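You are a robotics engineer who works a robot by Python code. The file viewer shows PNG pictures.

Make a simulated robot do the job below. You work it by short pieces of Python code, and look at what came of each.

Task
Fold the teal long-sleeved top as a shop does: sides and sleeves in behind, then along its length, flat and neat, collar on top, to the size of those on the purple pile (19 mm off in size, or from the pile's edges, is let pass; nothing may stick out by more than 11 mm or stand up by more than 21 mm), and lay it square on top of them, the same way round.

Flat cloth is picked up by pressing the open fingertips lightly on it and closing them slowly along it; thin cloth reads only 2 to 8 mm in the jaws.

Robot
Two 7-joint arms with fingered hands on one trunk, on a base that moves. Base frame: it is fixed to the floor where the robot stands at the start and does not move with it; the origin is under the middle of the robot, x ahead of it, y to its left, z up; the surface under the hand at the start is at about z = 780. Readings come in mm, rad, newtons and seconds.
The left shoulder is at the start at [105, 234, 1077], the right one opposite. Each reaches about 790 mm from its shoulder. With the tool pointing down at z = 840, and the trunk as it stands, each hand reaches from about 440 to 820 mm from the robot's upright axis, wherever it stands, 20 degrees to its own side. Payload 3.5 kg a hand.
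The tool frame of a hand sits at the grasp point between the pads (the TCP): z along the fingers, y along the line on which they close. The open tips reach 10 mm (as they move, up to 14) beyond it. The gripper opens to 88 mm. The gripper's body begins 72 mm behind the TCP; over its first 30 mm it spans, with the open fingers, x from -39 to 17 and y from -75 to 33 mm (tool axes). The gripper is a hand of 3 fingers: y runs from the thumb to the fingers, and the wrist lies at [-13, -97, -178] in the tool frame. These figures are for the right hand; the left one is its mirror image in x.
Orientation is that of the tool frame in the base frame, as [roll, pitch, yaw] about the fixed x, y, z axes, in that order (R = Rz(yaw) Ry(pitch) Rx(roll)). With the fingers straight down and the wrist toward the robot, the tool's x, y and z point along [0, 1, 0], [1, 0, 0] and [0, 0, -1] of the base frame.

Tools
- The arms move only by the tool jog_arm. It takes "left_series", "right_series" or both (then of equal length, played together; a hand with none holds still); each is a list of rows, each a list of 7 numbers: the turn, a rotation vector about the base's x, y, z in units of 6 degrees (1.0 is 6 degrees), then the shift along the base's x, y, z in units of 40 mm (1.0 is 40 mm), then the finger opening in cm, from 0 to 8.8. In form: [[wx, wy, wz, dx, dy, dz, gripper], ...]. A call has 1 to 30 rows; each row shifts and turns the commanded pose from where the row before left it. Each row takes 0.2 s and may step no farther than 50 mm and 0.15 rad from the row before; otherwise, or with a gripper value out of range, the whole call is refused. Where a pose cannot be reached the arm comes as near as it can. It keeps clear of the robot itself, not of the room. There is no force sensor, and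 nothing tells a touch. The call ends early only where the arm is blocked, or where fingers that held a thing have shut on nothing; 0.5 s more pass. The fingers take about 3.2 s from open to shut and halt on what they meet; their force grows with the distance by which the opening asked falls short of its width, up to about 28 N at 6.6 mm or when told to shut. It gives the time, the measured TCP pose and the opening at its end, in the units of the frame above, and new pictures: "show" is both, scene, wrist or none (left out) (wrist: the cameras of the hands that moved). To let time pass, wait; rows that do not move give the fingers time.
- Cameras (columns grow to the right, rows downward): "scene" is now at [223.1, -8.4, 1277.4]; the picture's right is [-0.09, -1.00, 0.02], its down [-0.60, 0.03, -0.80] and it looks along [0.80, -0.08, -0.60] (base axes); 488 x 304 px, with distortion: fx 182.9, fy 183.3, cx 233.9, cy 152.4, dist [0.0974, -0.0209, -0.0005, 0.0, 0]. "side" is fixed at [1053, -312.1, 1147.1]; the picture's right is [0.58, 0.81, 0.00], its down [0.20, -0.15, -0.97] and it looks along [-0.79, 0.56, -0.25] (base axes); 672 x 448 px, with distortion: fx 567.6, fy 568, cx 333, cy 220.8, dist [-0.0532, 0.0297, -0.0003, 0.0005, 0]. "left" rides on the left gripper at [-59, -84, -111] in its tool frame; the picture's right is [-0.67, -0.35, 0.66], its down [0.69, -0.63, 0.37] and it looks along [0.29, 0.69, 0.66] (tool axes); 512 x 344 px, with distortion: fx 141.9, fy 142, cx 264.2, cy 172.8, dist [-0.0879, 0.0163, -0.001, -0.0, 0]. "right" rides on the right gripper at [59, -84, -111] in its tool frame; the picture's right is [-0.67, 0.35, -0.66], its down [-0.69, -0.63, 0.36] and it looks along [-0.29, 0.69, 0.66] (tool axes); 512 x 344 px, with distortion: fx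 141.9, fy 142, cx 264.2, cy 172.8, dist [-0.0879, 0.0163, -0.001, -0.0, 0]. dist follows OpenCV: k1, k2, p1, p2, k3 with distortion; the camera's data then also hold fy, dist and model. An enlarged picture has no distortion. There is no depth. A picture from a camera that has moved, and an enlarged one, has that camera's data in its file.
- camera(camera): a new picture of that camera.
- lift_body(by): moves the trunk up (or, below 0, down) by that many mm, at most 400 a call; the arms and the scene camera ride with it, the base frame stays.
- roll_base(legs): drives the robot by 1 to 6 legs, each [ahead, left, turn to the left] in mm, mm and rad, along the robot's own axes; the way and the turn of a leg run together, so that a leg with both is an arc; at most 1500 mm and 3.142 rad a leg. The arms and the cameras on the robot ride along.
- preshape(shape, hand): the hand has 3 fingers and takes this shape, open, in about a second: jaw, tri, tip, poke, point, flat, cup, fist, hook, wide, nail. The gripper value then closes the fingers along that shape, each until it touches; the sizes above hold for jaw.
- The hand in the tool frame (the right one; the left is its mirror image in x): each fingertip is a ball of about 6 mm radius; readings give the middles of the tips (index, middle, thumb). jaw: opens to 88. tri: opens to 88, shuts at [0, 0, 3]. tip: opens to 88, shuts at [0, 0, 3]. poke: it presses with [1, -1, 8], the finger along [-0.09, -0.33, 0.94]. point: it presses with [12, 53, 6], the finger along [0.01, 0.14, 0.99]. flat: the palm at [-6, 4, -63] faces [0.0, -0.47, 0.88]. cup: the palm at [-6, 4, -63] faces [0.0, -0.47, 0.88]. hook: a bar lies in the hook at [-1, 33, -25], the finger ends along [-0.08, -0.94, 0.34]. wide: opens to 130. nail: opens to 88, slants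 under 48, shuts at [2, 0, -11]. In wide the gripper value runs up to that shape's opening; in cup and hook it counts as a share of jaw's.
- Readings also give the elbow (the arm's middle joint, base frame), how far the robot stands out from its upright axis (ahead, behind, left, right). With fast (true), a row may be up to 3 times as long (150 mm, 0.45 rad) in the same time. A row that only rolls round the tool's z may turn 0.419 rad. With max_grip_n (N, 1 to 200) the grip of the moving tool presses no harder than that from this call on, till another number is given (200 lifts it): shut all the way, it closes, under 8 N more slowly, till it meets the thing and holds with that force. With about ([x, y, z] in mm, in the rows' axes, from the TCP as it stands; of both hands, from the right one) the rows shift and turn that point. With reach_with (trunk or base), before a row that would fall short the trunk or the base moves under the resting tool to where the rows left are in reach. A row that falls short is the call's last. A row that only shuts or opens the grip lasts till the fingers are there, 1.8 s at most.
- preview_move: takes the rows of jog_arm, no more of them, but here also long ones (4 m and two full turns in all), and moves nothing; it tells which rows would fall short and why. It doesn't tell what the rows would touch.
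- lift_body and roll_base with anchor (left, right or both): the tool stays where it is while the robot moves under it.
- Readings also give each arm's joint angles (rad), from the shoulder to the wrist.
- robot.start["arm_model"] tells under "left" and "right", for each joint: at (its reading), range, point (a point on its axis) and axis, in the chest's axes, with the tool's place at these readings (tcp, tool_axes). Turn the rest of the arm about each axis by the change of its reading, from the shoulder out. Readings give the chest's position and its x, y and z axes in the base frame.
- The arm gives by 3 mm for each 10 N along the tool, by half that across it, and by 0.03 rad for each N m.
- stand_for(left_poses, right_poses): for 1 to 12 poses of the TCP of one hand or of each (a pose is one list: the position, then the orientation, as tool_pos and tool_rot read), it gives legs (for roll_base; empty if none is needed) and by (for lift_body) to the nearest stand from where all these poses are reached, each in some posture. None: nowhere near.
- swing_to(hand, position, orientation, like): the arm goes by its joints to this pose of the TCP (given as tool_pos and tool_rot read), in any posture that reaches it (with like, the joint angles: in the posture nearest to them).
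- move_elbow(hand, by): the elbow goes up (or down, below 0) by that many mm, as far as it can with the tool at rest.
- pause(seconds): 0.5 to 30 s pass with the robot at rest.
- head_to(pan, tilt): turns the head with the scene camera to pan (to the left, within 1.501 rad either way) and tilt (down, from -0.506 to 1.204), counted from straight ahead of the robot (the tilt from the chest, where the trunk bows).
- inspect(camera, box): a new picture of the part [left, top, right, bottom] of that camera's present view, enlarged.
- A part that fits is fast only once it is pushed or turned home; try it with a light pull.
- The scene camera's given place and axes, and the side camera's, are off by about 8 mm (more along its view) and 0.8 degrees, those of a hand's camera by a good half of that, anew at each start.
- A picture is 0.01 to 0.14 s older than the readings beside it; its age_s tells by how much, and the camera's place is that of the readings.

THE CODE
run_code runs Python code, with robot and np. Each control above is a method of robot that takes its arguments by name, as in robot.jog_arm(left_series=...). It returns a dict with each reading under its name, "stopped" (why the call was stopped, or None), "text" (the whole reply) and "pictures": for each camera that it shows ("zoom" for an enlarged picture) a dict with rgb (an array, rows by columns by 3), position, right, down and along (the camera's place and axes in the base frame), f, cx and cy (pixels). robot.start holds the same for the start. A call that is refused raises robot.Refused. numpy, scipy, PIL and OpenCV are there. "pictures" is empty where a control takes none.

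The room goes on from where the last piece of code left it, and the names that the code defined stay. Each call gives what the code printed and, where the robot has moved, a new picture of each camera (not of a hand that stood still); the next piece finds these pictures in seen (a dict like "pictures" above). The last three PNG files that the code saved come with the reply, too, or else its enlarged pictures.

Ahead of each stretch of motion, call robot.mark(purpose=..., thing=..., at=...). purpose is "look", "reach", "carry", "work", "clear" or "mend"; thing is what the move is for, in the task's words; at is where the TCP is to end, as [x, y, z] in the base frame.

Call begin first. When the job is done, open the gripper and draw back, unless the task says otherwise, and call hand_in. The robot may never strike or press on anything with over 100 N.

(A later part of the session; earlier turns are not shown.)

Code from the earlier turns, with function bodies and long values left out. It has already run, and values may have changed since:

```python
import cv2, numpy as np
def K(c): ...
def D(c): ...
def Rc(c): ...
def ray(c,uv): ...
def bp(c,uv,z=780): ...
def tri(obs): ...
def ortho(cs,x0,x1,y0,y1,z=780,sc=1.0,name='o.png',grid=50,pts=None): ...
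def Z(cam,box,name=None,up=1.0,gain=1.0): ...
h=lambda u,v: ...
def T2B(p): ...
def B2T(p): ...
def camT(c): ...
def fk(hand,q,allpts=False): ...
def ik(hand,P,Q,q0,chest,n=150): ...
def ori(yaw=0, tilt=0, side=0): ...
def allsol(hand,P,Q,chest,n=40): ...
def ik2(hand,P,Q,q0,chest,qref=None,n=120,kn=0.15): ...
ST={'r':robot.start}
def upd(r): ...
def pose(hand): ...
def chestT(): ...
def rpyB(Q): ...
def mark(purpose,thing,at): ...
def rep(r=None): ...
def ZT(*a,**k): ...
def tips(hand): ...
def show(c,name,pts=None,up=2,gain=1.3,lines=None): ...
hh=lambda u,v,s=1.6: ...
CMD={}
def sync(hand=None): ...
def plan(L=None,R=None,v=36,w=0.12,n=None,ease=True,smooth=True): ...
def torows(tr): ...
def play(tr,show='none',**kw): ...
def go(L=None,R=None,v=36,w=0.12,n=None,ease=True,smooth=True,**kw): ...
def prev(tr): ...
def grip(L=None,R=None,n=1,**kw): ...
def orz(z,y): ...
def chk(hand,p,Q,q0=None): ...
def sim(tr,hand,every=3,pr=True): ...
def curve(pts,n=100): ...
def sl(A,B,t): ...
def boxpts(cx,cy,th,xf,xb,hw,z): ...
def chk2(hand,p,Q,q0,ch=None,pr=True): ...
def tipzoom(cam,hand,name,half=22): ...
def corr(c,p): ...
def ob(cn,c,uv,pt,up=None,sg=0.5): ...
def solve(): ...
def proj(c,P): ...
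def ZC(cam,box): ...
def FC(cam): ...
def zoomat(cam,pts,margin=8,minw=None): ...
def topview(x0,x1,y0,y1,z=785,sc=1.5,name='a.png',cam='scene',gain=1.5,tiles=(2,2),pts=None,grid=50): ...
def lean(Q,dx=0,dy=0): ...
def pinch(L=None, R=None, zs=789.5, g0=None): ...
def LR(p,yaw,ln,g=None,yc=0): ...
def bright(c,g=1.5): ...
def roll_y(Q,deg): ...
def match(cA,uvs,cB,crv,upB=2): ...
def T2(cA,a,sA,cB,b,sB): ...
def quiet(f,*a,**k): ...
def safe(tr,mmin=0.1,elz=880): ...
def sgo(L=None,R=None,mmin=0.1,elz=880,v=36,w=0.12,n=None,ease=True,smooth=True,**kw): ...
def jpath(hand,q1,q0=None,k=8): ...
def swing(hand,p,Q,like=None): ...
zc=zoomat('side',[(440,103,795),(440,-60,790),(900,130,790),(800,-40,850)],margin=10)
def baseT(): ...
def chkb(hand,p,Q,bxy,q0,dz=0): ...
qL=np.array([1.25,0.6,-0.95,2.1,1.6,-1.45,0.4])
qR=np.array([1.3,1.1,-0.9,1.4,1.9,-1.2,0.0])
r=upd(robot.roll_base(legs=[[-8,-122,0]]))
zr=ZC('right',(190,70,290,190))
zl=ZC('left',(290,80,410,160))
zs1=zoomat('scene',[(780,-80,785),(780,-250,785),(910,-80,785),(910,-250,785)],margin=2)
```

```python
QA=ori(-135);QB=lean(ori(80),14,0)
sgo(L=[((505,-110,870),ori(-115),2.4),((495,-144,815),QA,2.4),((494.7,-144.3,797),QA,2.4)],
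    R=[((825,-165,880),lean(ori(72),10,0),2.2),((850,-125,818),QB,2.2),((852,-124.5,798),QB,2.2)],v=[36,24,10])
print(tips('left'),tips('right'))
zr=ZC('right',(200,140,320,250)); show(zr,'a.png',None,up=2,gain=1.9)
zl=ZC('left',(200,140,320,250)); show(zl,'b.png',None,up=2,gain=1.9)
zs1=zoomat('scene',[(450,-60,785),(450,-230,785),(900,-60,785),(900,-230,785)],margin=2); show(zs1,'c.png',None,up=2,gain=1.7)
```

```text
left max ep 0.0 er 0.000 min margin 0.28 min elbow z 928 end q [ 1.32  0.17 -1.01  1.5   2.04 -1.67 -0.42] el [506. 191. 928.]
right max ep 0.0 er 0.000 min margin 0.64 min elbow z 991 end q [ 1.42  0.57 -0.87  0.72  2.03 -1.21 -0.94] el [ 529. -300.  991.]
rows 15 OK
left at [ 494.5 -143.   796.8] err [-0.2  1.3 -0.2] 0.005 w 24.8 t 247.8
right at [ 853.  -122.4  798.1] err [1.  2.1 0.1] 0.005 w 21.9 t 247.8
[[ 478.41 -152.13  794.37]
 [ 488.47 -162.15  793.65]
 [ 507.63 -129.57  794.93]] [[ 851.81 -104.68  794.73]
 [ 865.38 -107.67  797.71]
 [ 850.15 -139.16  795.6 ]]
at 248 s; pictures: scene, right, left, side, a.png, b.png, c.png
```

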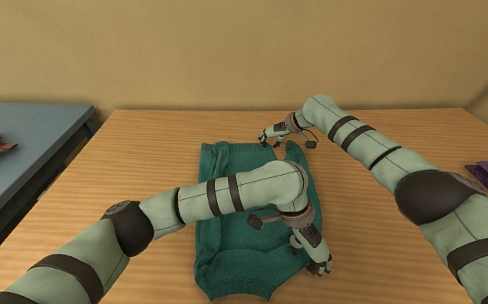

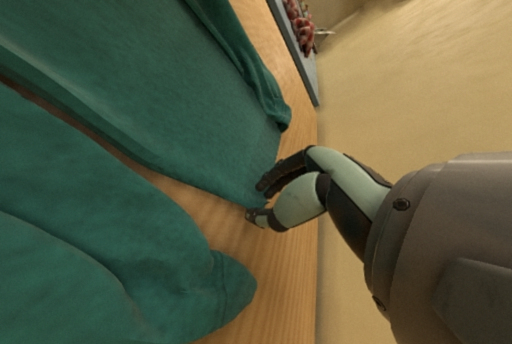

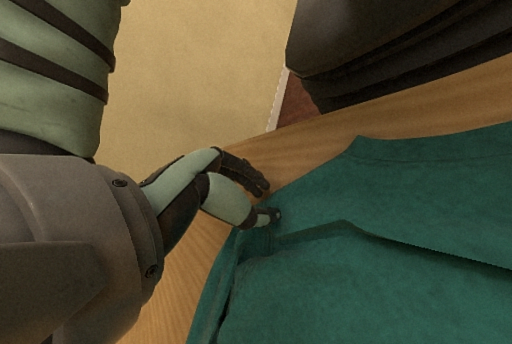

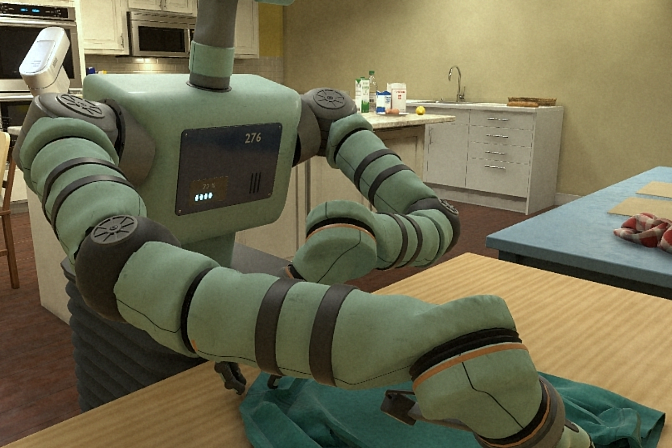

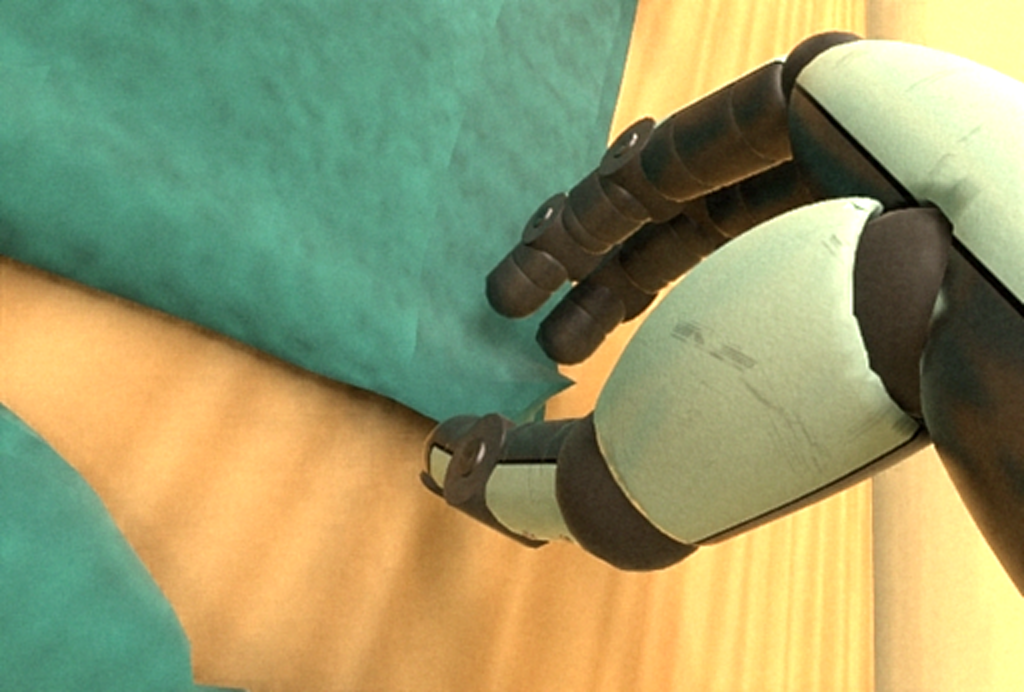

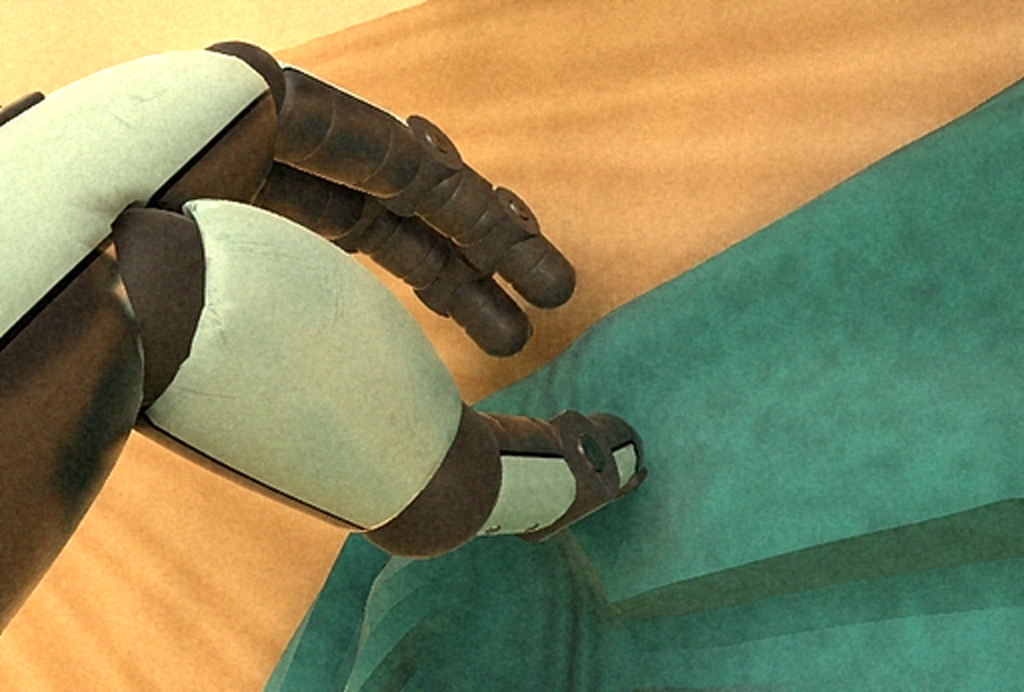

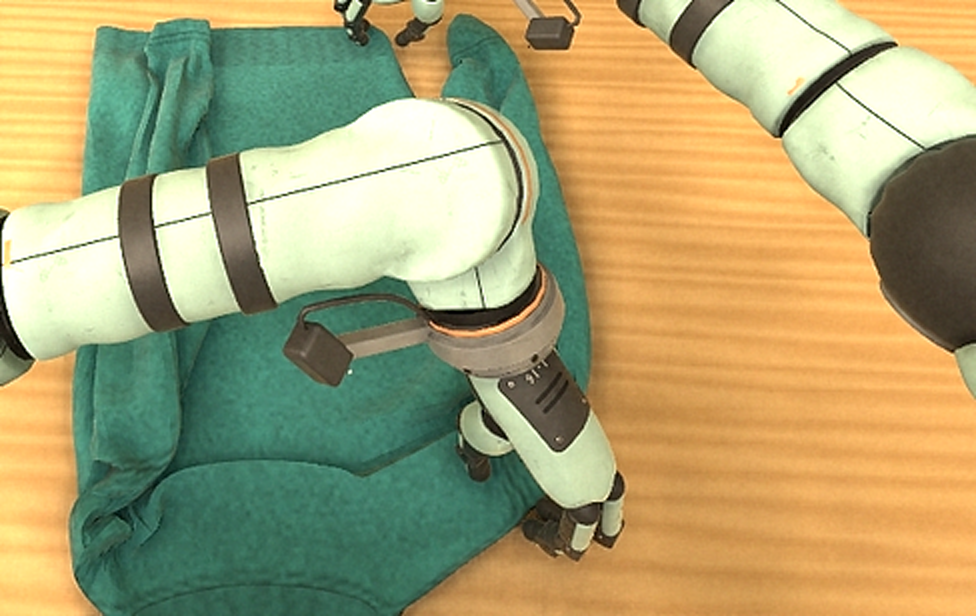

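```python
go(L=[((494.5,-145,790),QA,2.4)],R=[((848,-126,790.2),QB,2.2)],n=2,ease=False)
go(L=[((499,-141,790),QA,0.0)],R=[((849,-119.5,790.2),QB,0.0)],n=6,ease=False)
pinch(L=1,R=1)
print(tips('left'),tips('right'))
zr=ZC('right',(200,140,320,250)); show(zr,'a.png',None,up=2,gain=1.9)
zl=ZC('left',(200,140,320,250)); show(zl,'b.png',None,up=2,gain=1.9)
```

```text
left at [ 494.6 -143.9  790.9] err [0.1 1.1 0.9] 0.004 w 25.1 t 248.6
right at [ 848.6 -123.9  791.5] err [0.6 2.1 1.3] 0.004 w 21.9 t 248.6
left at [ 498.5 -139.8  790.1] err [-0.5  1.2  0.1] 0.005 w 6.5 t 250.3
right at [ 849.1 -117.6  791.1] err [0.1 1.9 0.9] 0.005 w 6.2 t 250.3
grip {'left_series': 4.1, 'right_series': 4.1} None t 250.8
[[ 488.93 -141.03  787.74]
 [ 502.74 -149.55  790.09]
 [ 499.67 -138.04  789.59]] [[ 845.09 -109.34  787.65]
 [ 857.62 -112.69  791.2 ]
 [ 848.27 -118.57  791.16]]
at 251 s; pictures: scene, right, left, side, a.png, b.png
```

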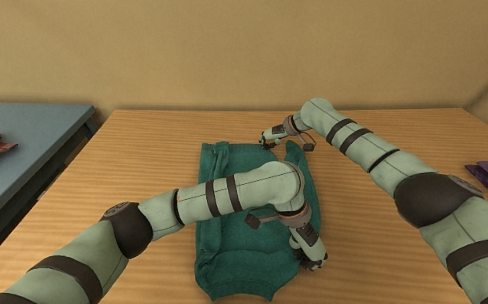

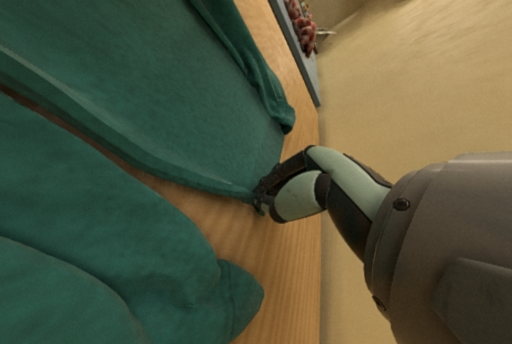

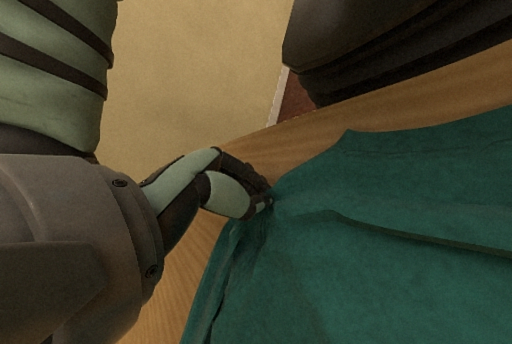

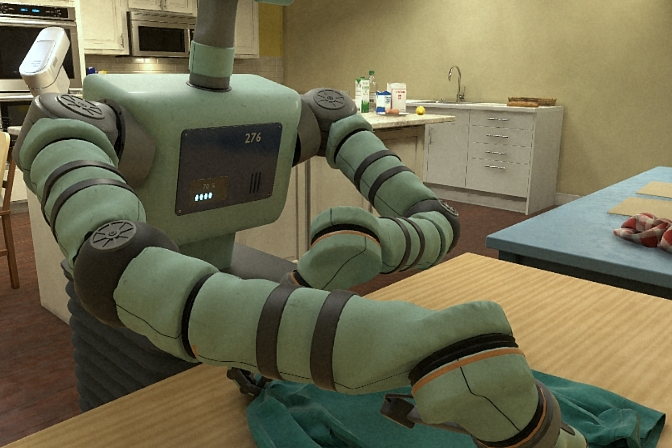

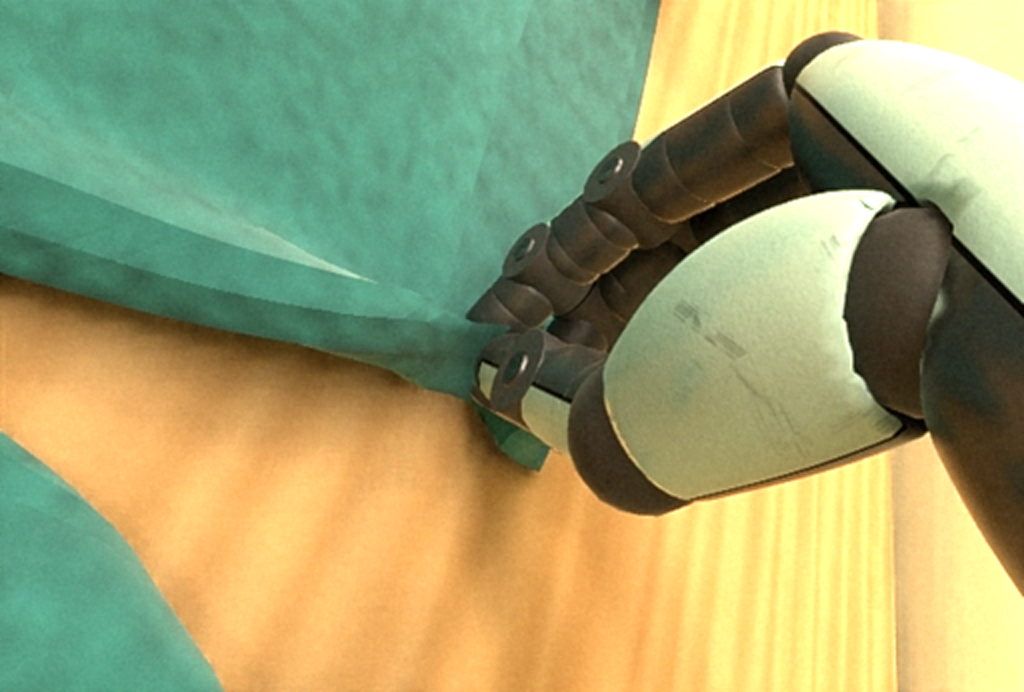

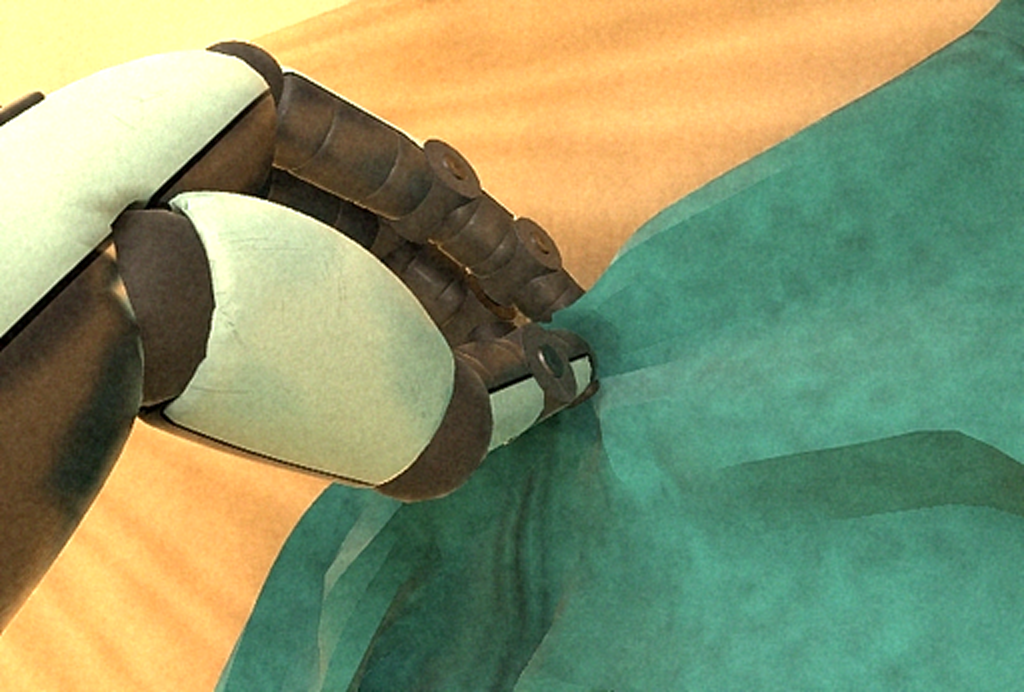

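```python
mark('work','right side of the teal top',(852,-20,800))
sgo(L=[((494,-139,816),ori(-125),0),((489,-114,836),lean(ori(-108),0,-6),0)],
    R=[((851,-115,819),QB,0),((853,-84,841),lean(ori(84),15,-5),0)],v=12,w=0.1)
zr=FC('right'); show(zr,'a.png',None,up=2,gain=1.7)
zl=FC('left'); show(zl,'b.png',None,up=2,gain=1.9)
topview(400,920,-280,280,z=786,sc=2,name='c.png',gain=1.7)
```

```text
left max ep 0.0 er 0.000 min margin 0.58 min elbow z 916 end q [ 1.22  0.39 -0.96  1.92  1.72 -1.43  0.08] el [503. 265. 916.]
right max ep 0.0 er 0.000 min margin 0.68 min elbow z 986 end q [ 1.54  0.51 -0.91  0.71  1.97 -1.31 -0.82] el [ 541. -270. 1019.]
rows 8 OK
left at [ 488.9 -112.2  835.9] err [-0.1  1.8 -0.1] 0.005 w 1.1 t 253.4
right at [852.8 -81.5 841.2] err [-0.2  2.5  0.2] 0.004 w 0.8 t 253.4
at 253 s; pictures: scene, right, left, side, a.png, b.png, c.png
```

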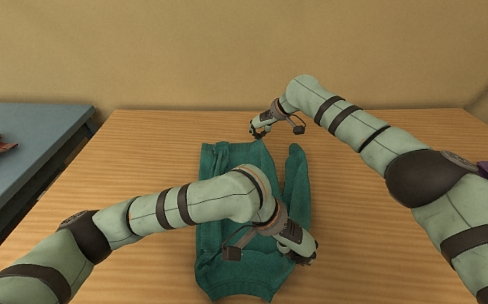

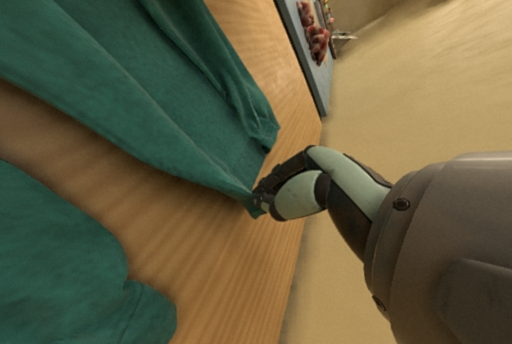

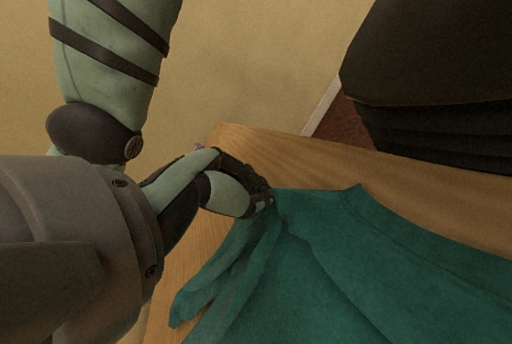

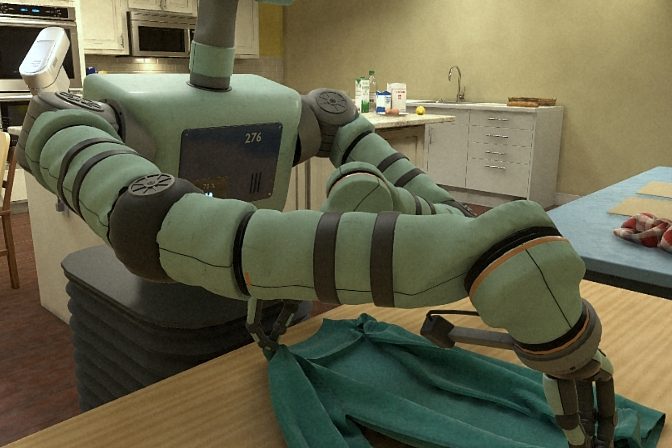

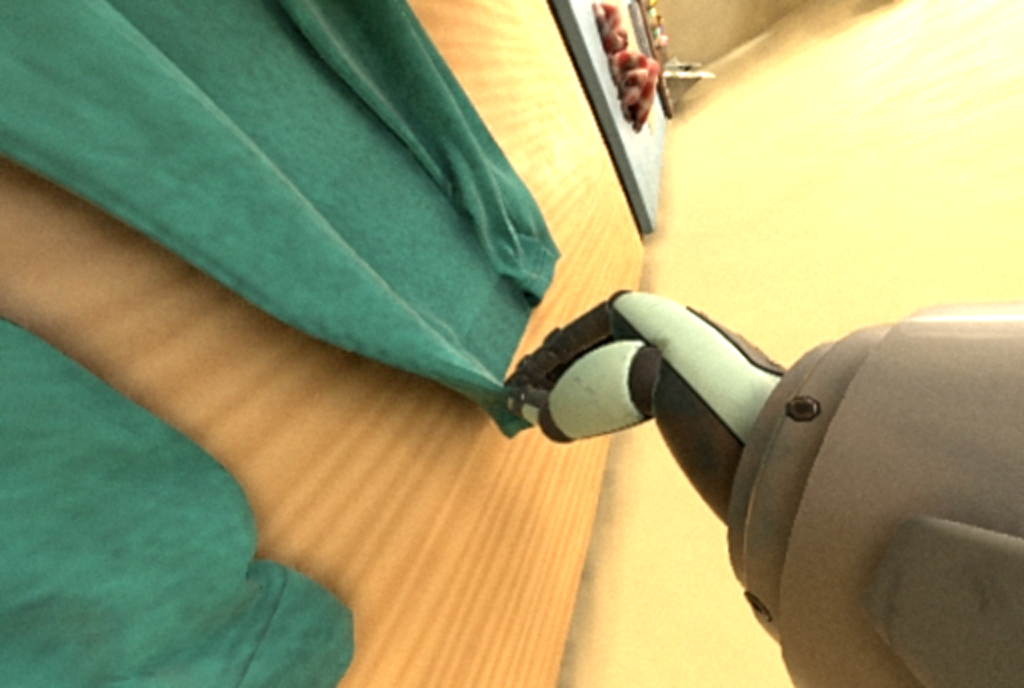

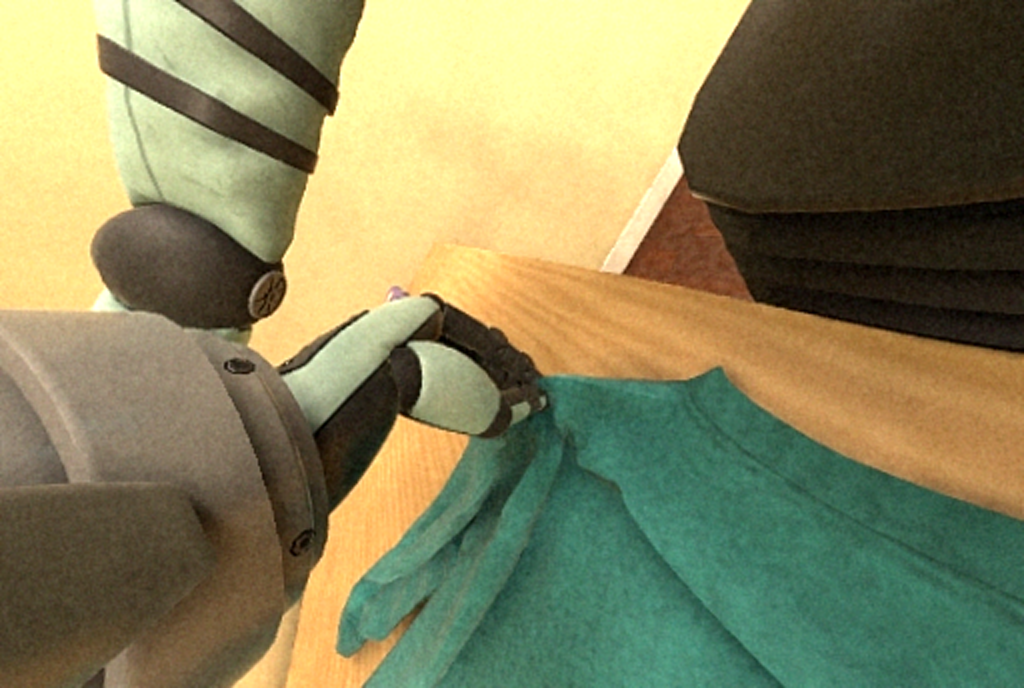

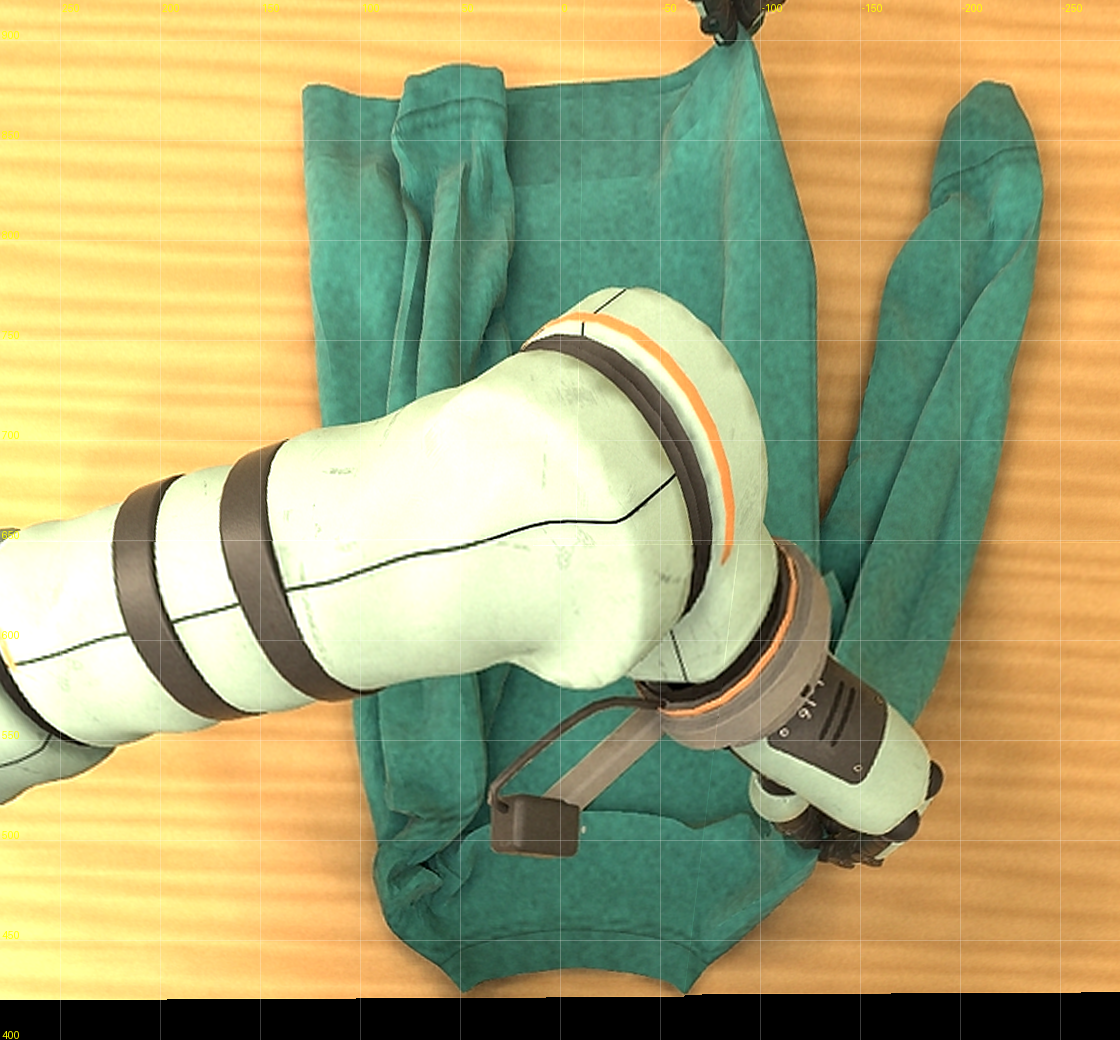

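```python
sgo(L=[((488,-88,832),lean(ori(-92),3,-12),0),((489,-64,817),lean(ori(-80),6,-17),0)],
    R=[((854,-52,834),lean(ori(86),17,-12),0),((854,-27,809),lean(ori(86),19,-18),0)],v=12,w=0.1,elz=865,mmin=0.08)
zr=FC('right'); show(zr,'a.png',None,up=2,gain=1.7)
zc=zoomat('side',[(440,103,795),(440,-150,790),(900,130,790),(700,-150,790),(800,-40,850)],margin=4); show(zc,'b.png',None,up=1.6)
topview(400,920,-280,280,z=786,sc=2,name='c.png',gain=1.7)
```

```text
left max ep 0.0 er 0.000 min margin 0.23 min elbow z 838 end q [ 0.8   0.51 -0.85  2.28  1.13 -1.31  0.43] el [415. 338. 838.]
right max ep 0.0 er 0.000 min margin 0.43 min elbow z 1024 end q [ 1.66  0.26 -1.09  0.47  1.83 -1.24 -0.84] el [ 541. -186. 1028.]
rows 8 NOT OK
Traceback (most recent call last):
  File "code120", line 1, in <module>
    sgo(L=[((488,-88,832),lean(ori(-92),3,-12),0),((489,-64,817),lean(ori(-80),6,-17),0)],
    ~~~^^^^^^^^^^^^^^^^^^^^^^^^^^^^^^^^^^^^^^^^^^^^^^^^^^^^^^^^^^^^^^^^^^^^^^^^^^^^^^^^^^^
  File "code107", line 21, in sgo
    if not safe(tr,mmin,elz): raise RuntimeError('not played')
                              ^^^^^^^^^^^^^^^^^^^^^^^^^^^^^^^^
RuntimeError: not played
at 253 s; pictures: scene, side
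```

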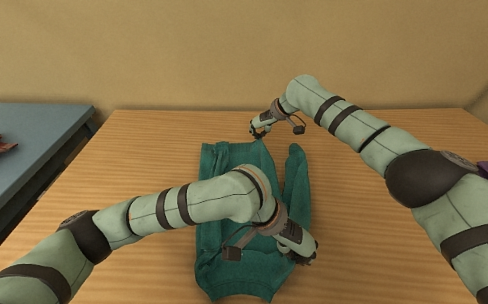

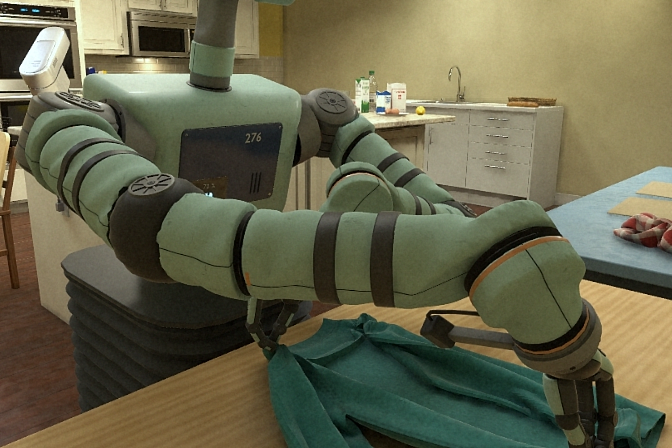

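```python
r=upd(robot.move_elbow(hand='left',by=80)); print(r['stopped']); rep()
tr=plan(L=[((488,-88,832),lean(ori(-92),3,-12),0),((489,-64,817),lean(ori(-80),6,-17),0)],
    R=[((854,-52,834),lean(ori(86),17,-12),0),((854,-27,809),lean(ori(86),19,-18),0)],v=12,w=0.1)
ok=safe(tr,0.08,885)
if ok:
    play(tr); rep()
    zr=FC('right'); show(zr,'a.png',None,up=2,gain=1.7)
    zc=zoomat('side',[(440,103,795),(440,-150,790),(900,130,790),(700,-150,790),(800,-40,850)],margin=4); show(zc,'b.png',None,up=1.6)
    topview(400,920,-280,280,z=786,sc=2,name='c.png',gain=1.7)
```

```text
None
t 254.3 stopped None
left [ 489.3 -112.2  835.5] y [-0.31 -0.95  0.1 ] z [-0.   -0.11 -0.99] w 1.1 q [ 1.44  0.52 -1.19  1.95  1.74 -1.1   0.04] el [530. 281. 983.]
right [852.9 -81.8 840.8] y [ 0.11  0.99 -0.06] z [ 0.26 -0.09 -0.96] w 0.8 q [ 1.54  0.54 -0.96  0.78  1.99 -1.28 -0.79] el [ 540. -278. 1023.]
left max ep 0.0 er 0.000 min margin 0.22 min elbow z 909 end q [ 1.06  0.7  -1.1   2.29  0.99 -1.04  0.63] el [467. 364. 909.]
right max ep 0.0 er 0.000 min margin 0.43 min elbow z 1023 end q [ 1.66  0.26 -1.09  0.47  1.83 -1.25 -0.84] el [ 542. -186. 1027.]
rows 8 OK
left at [488.8 -63.5 816.9] err [-0.2  0.5 -0.1] 0.003 w 1.4 t 257.1
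right at [854.2 -25.  808.6] err [ 0.2  2.  -0.4] 0.008 w 0.8 t 257.1
t 257.1 stopped None
left [488.8 -63.5 816.9] y [ 0.17 -0.94  0.31] z [ 0.1  -0.29 -0.95] w 1.4 q [ 1.05  0.69 -1.09  2.3   1.   -1.05  0.64] el [465. 364. 907.]
right [854.2 -25.  808.6] y [ 0.06  0.95 -0.29] z [ 0.33 -0.29 -0.9 ] w 0.8 q [ 1.64  0.29 -1.08  0.54  1.8  -1.25 -0.8 ] el [ 541. -194. 1027.]
at 257 s; pictures: scene, right, left, side, a.png, b.png, c.png
```

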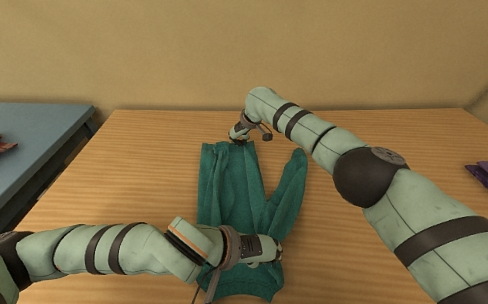

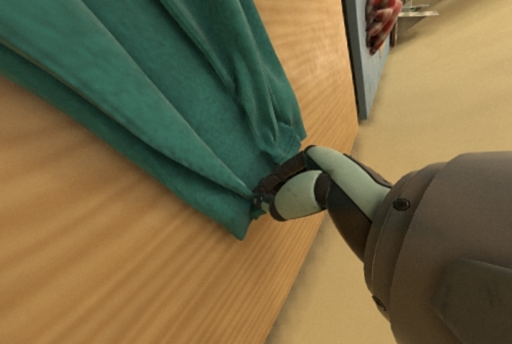

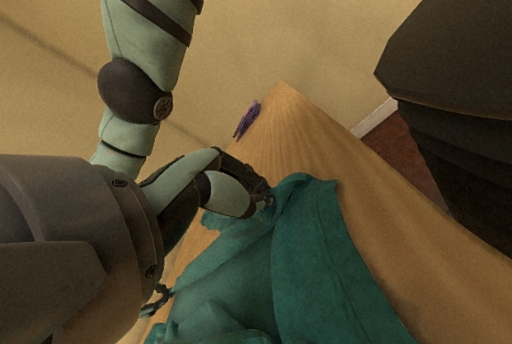

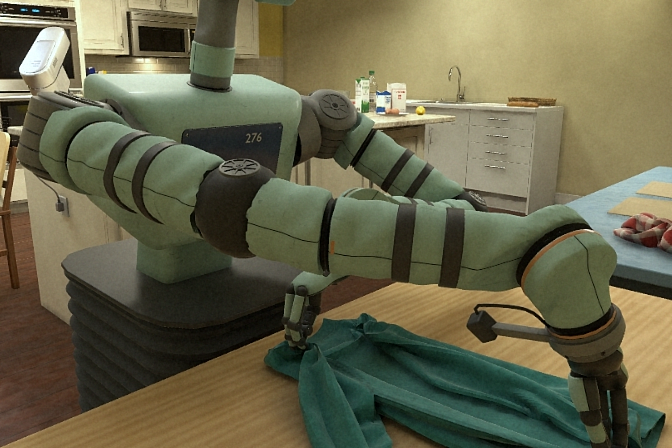

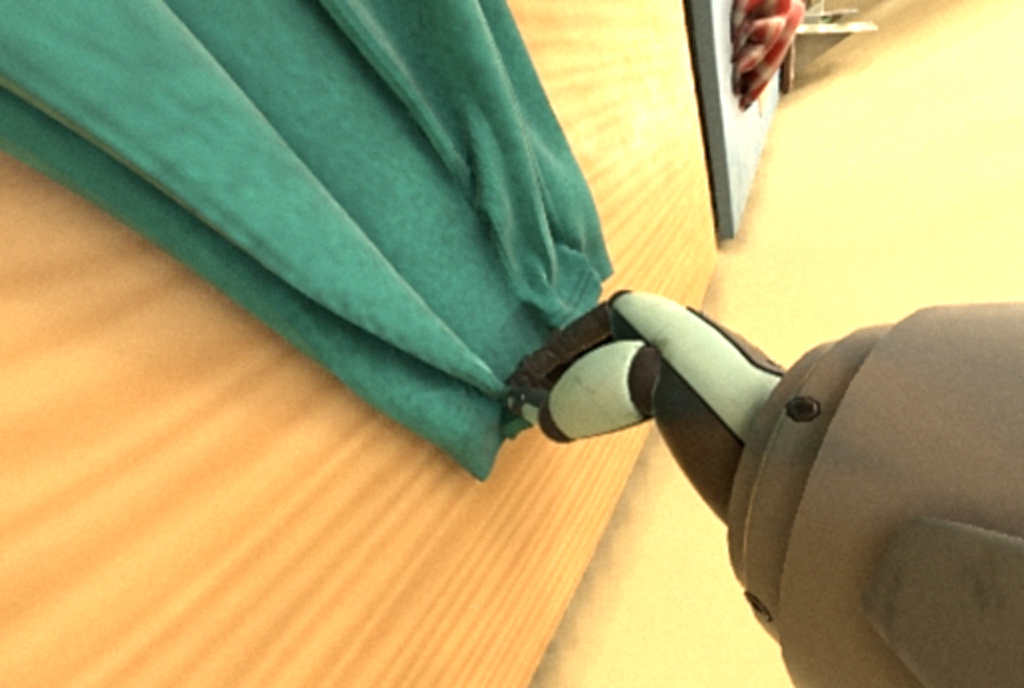

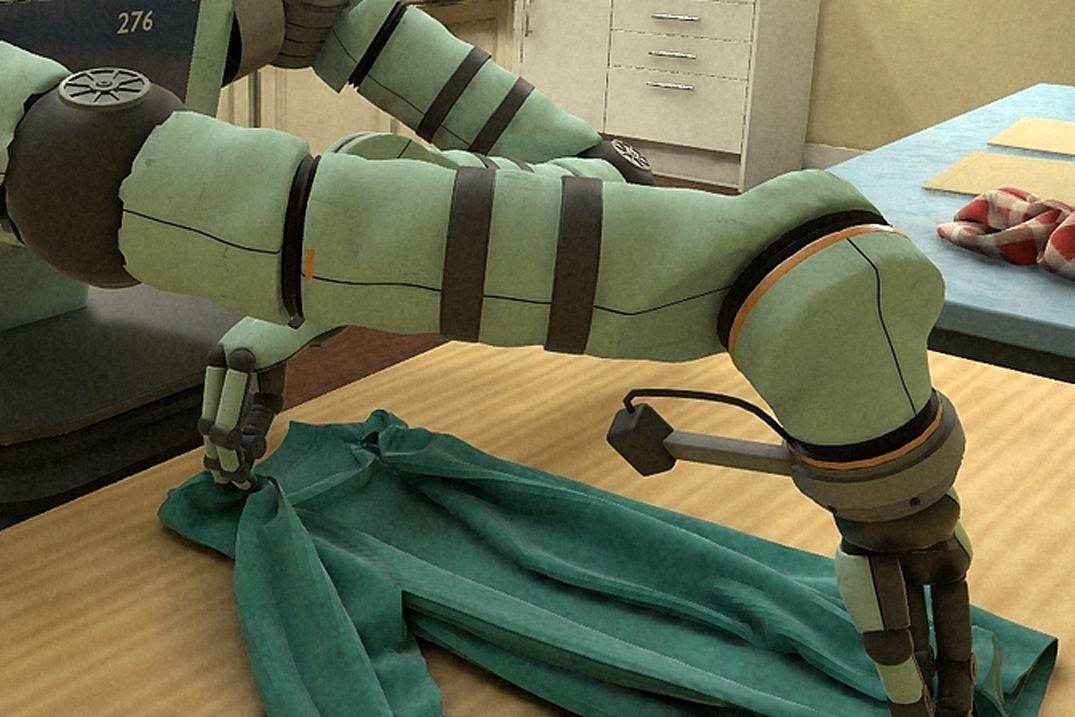

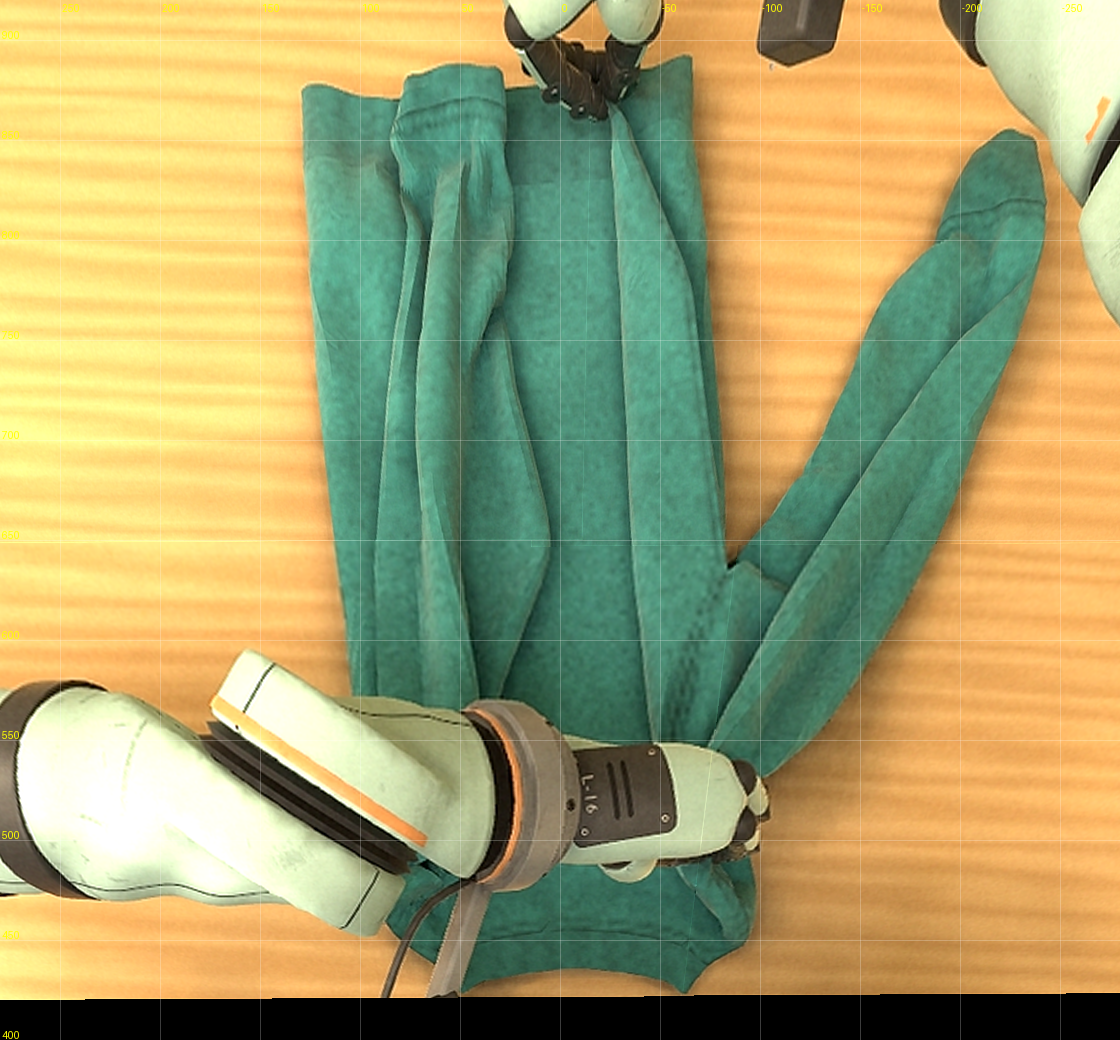

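```python
QH=CMD['right'][1]
go(R=[((854,-25,803),QH,0)],n=1,ease=False)
grip(R=1.8)
mark('reach','right cuff of the teal top',(812,-228,795))
sgo(R=[((849,-17,820),QH,2.0),((838,-30,858),lean(ori(82),16,-10),2.2),((812,-215,865),lean(ori(68),6,0),2.6)],v=[10,22,36])
zr=ZC('right',(120,120,340,344)); show(zr,'a.png',None,up=2,gain=1.7)
zs1=zoomat('scene',[(700,-140,785),(700,-270,785),(880,-140,785),(880,-270,785)],margin=2); show(zs1,'b.png',None,up=2,gain=1.7)
topview(400,920,-280,280,z=786,sc=2,name='c.png',gain=1.7)
```

```text
right at [853.9 -23.2 803.1] err [-0.1  1.8  0.1] 0.008 w 0.8 t 257.8
grip {'right_series': 19.2} None t 259.0
right max ep 0.0 er 0.000 min margin 0.39 min elbow z 1020 end q [ 1.36  0.92 -0.86  1.1   2.14 -1.33 -0.52] el [ 496. -396. 1020.]
rows 11 OK
right at [ 812.1 -213.4  865.3] err [0.1 1.6 0.3] 0.003 w 25.1 t 262.3
at 264 s; pictures: scene, right, side, a.png, b.png, c.png
```

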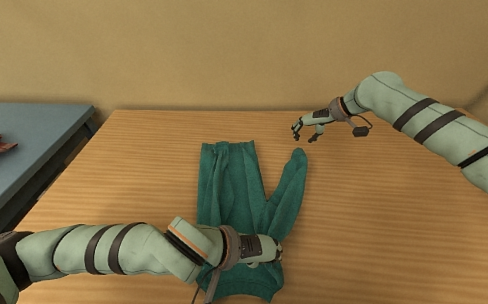

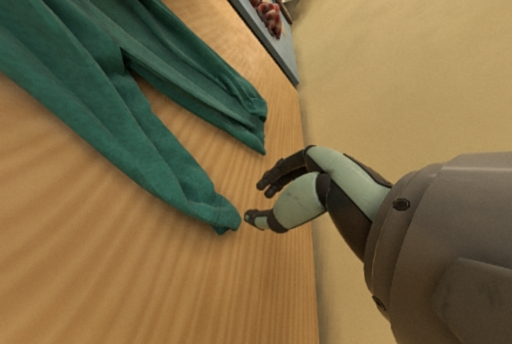

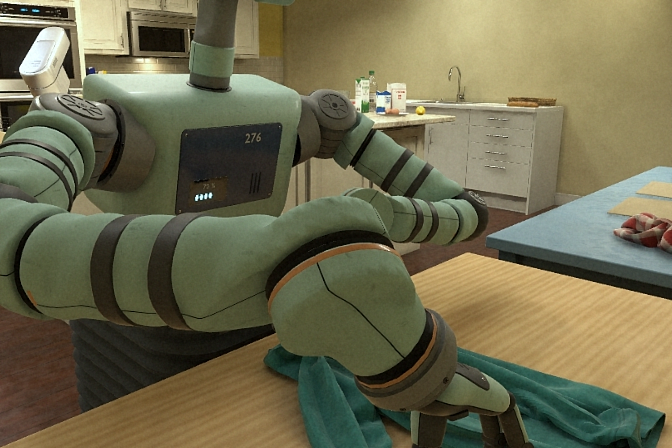

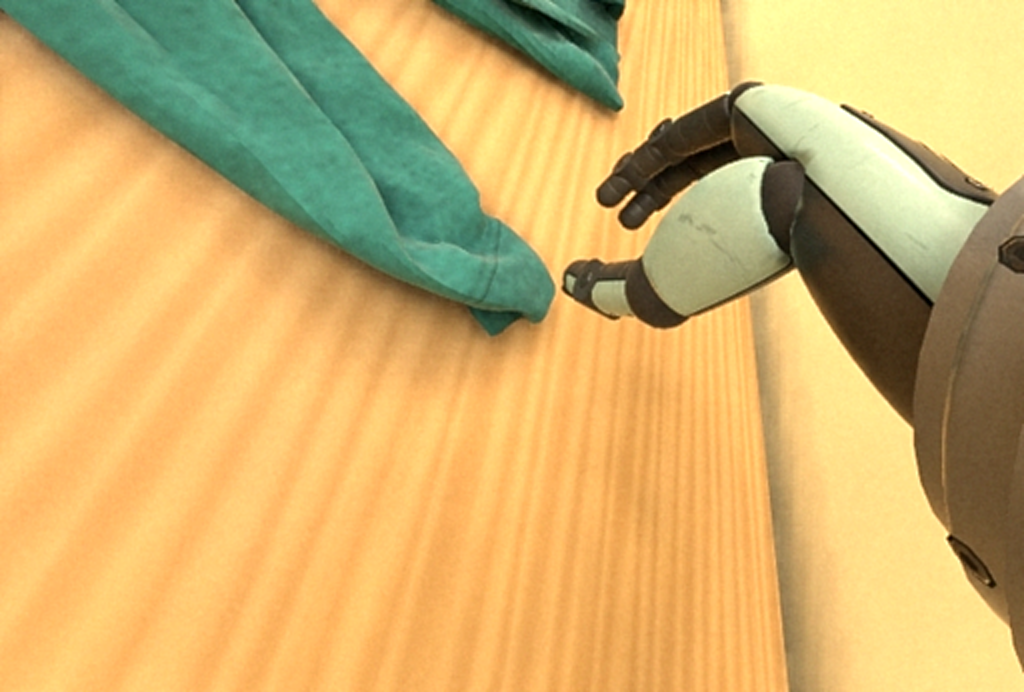

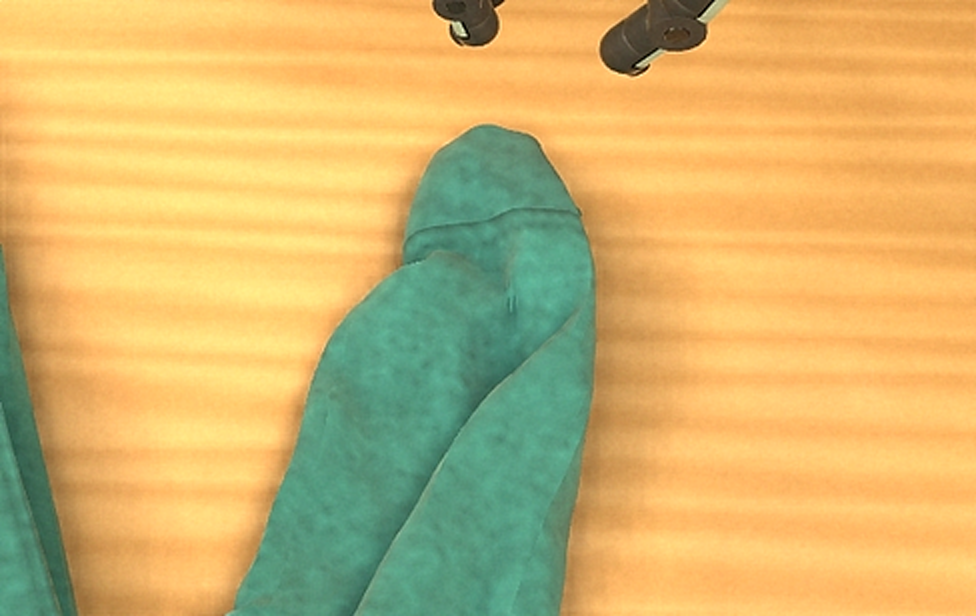

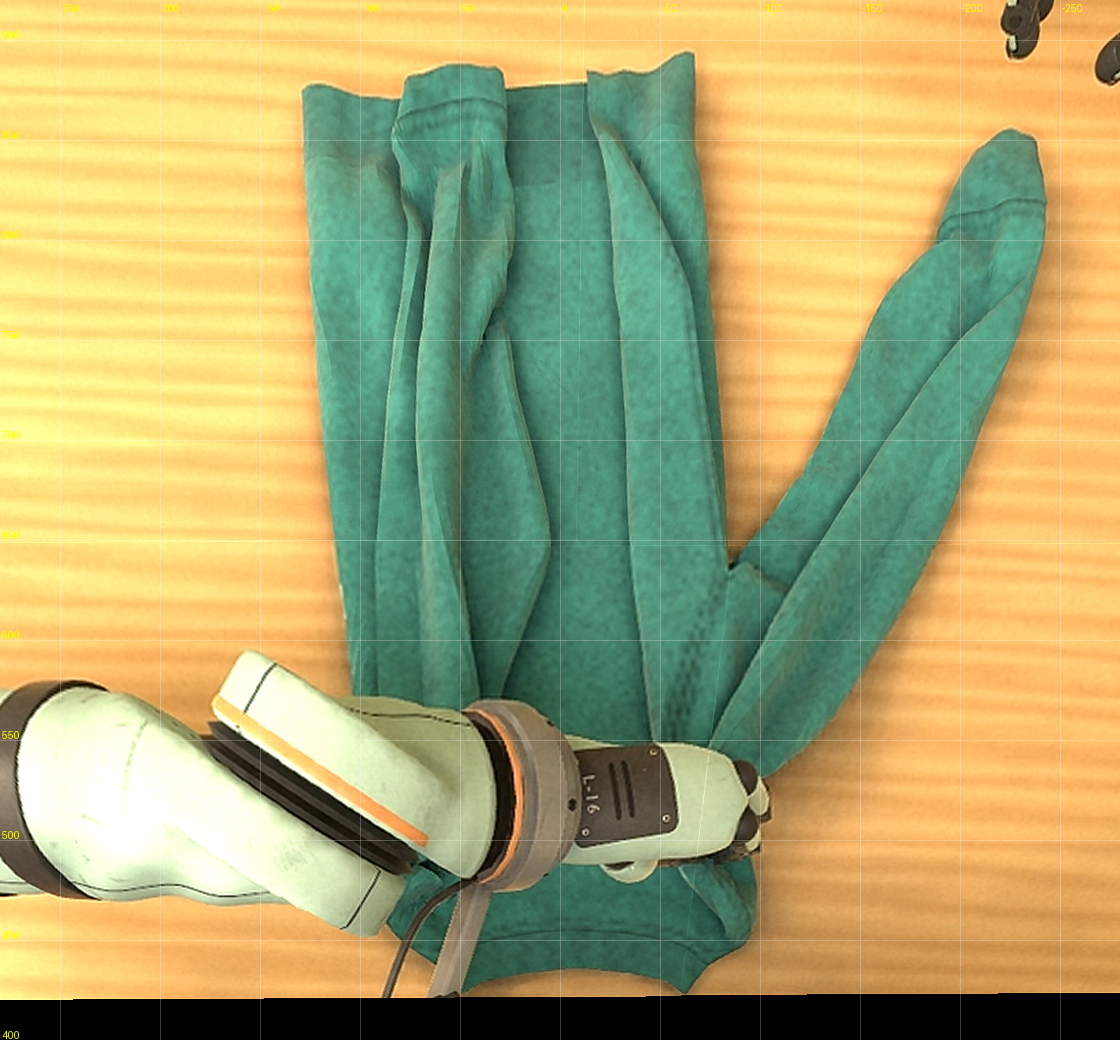

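```python
T2(zs1,(578,214),2,zr,(483,305),2)
T2(zs1,(407,250),2,zr,(499,220),2)
T2(zs1,(488,127),2,zr,(553,290),2)
T2(zs1,(582,213),2,zr,(493,335),2)
T2(zs1,(515,210),2,zr,(496,258),2)
T2(zs1,(594,280),2,zr,(420,285),2)
T2(zs1,(575,315),2,zr,(400,245),2)
T2(zs1,(465,425),2,zr,(368,178),2)
T2(zs1,(432,255),2,zr,(478,195),2)
zr2=ZC('right',(200,180,260,250)); show(zr2,'a.png',None,up=2,gain=1.7)
```

```text
(578, 214) (483, 305) [ 804.6 -235.5  799.7] [0.4 0.4]
(407, 250) (499, 220) [ 807.2 -190.3  784.7] [1.9 1.9]
(488, 127) (553, 290) [ 843.4 -219.9  796.5] [0.1 0.1]
(582, 213) (493, 335) [ 821.1 -245.   783.8] [0.4 0.4]
(515, 210) (496, 258) [ 802.1 -215.6  804.6] [0.1 0.1]
(594, 280) (420, 285) [ 775.9 -232.9  801.8] [2.2 2.2]
(575, 315) (400, 245) [ 761.2 -221.9  805.8] [1. 1.]
(465, 425) (368, 178) [ 743.4 -193.   783.1] [0.7 0.7]
(432, 255) (478, 195) [ 785.9 -189.2  803.3] [0. 0.]
at 268 s; pictures: a.png
```

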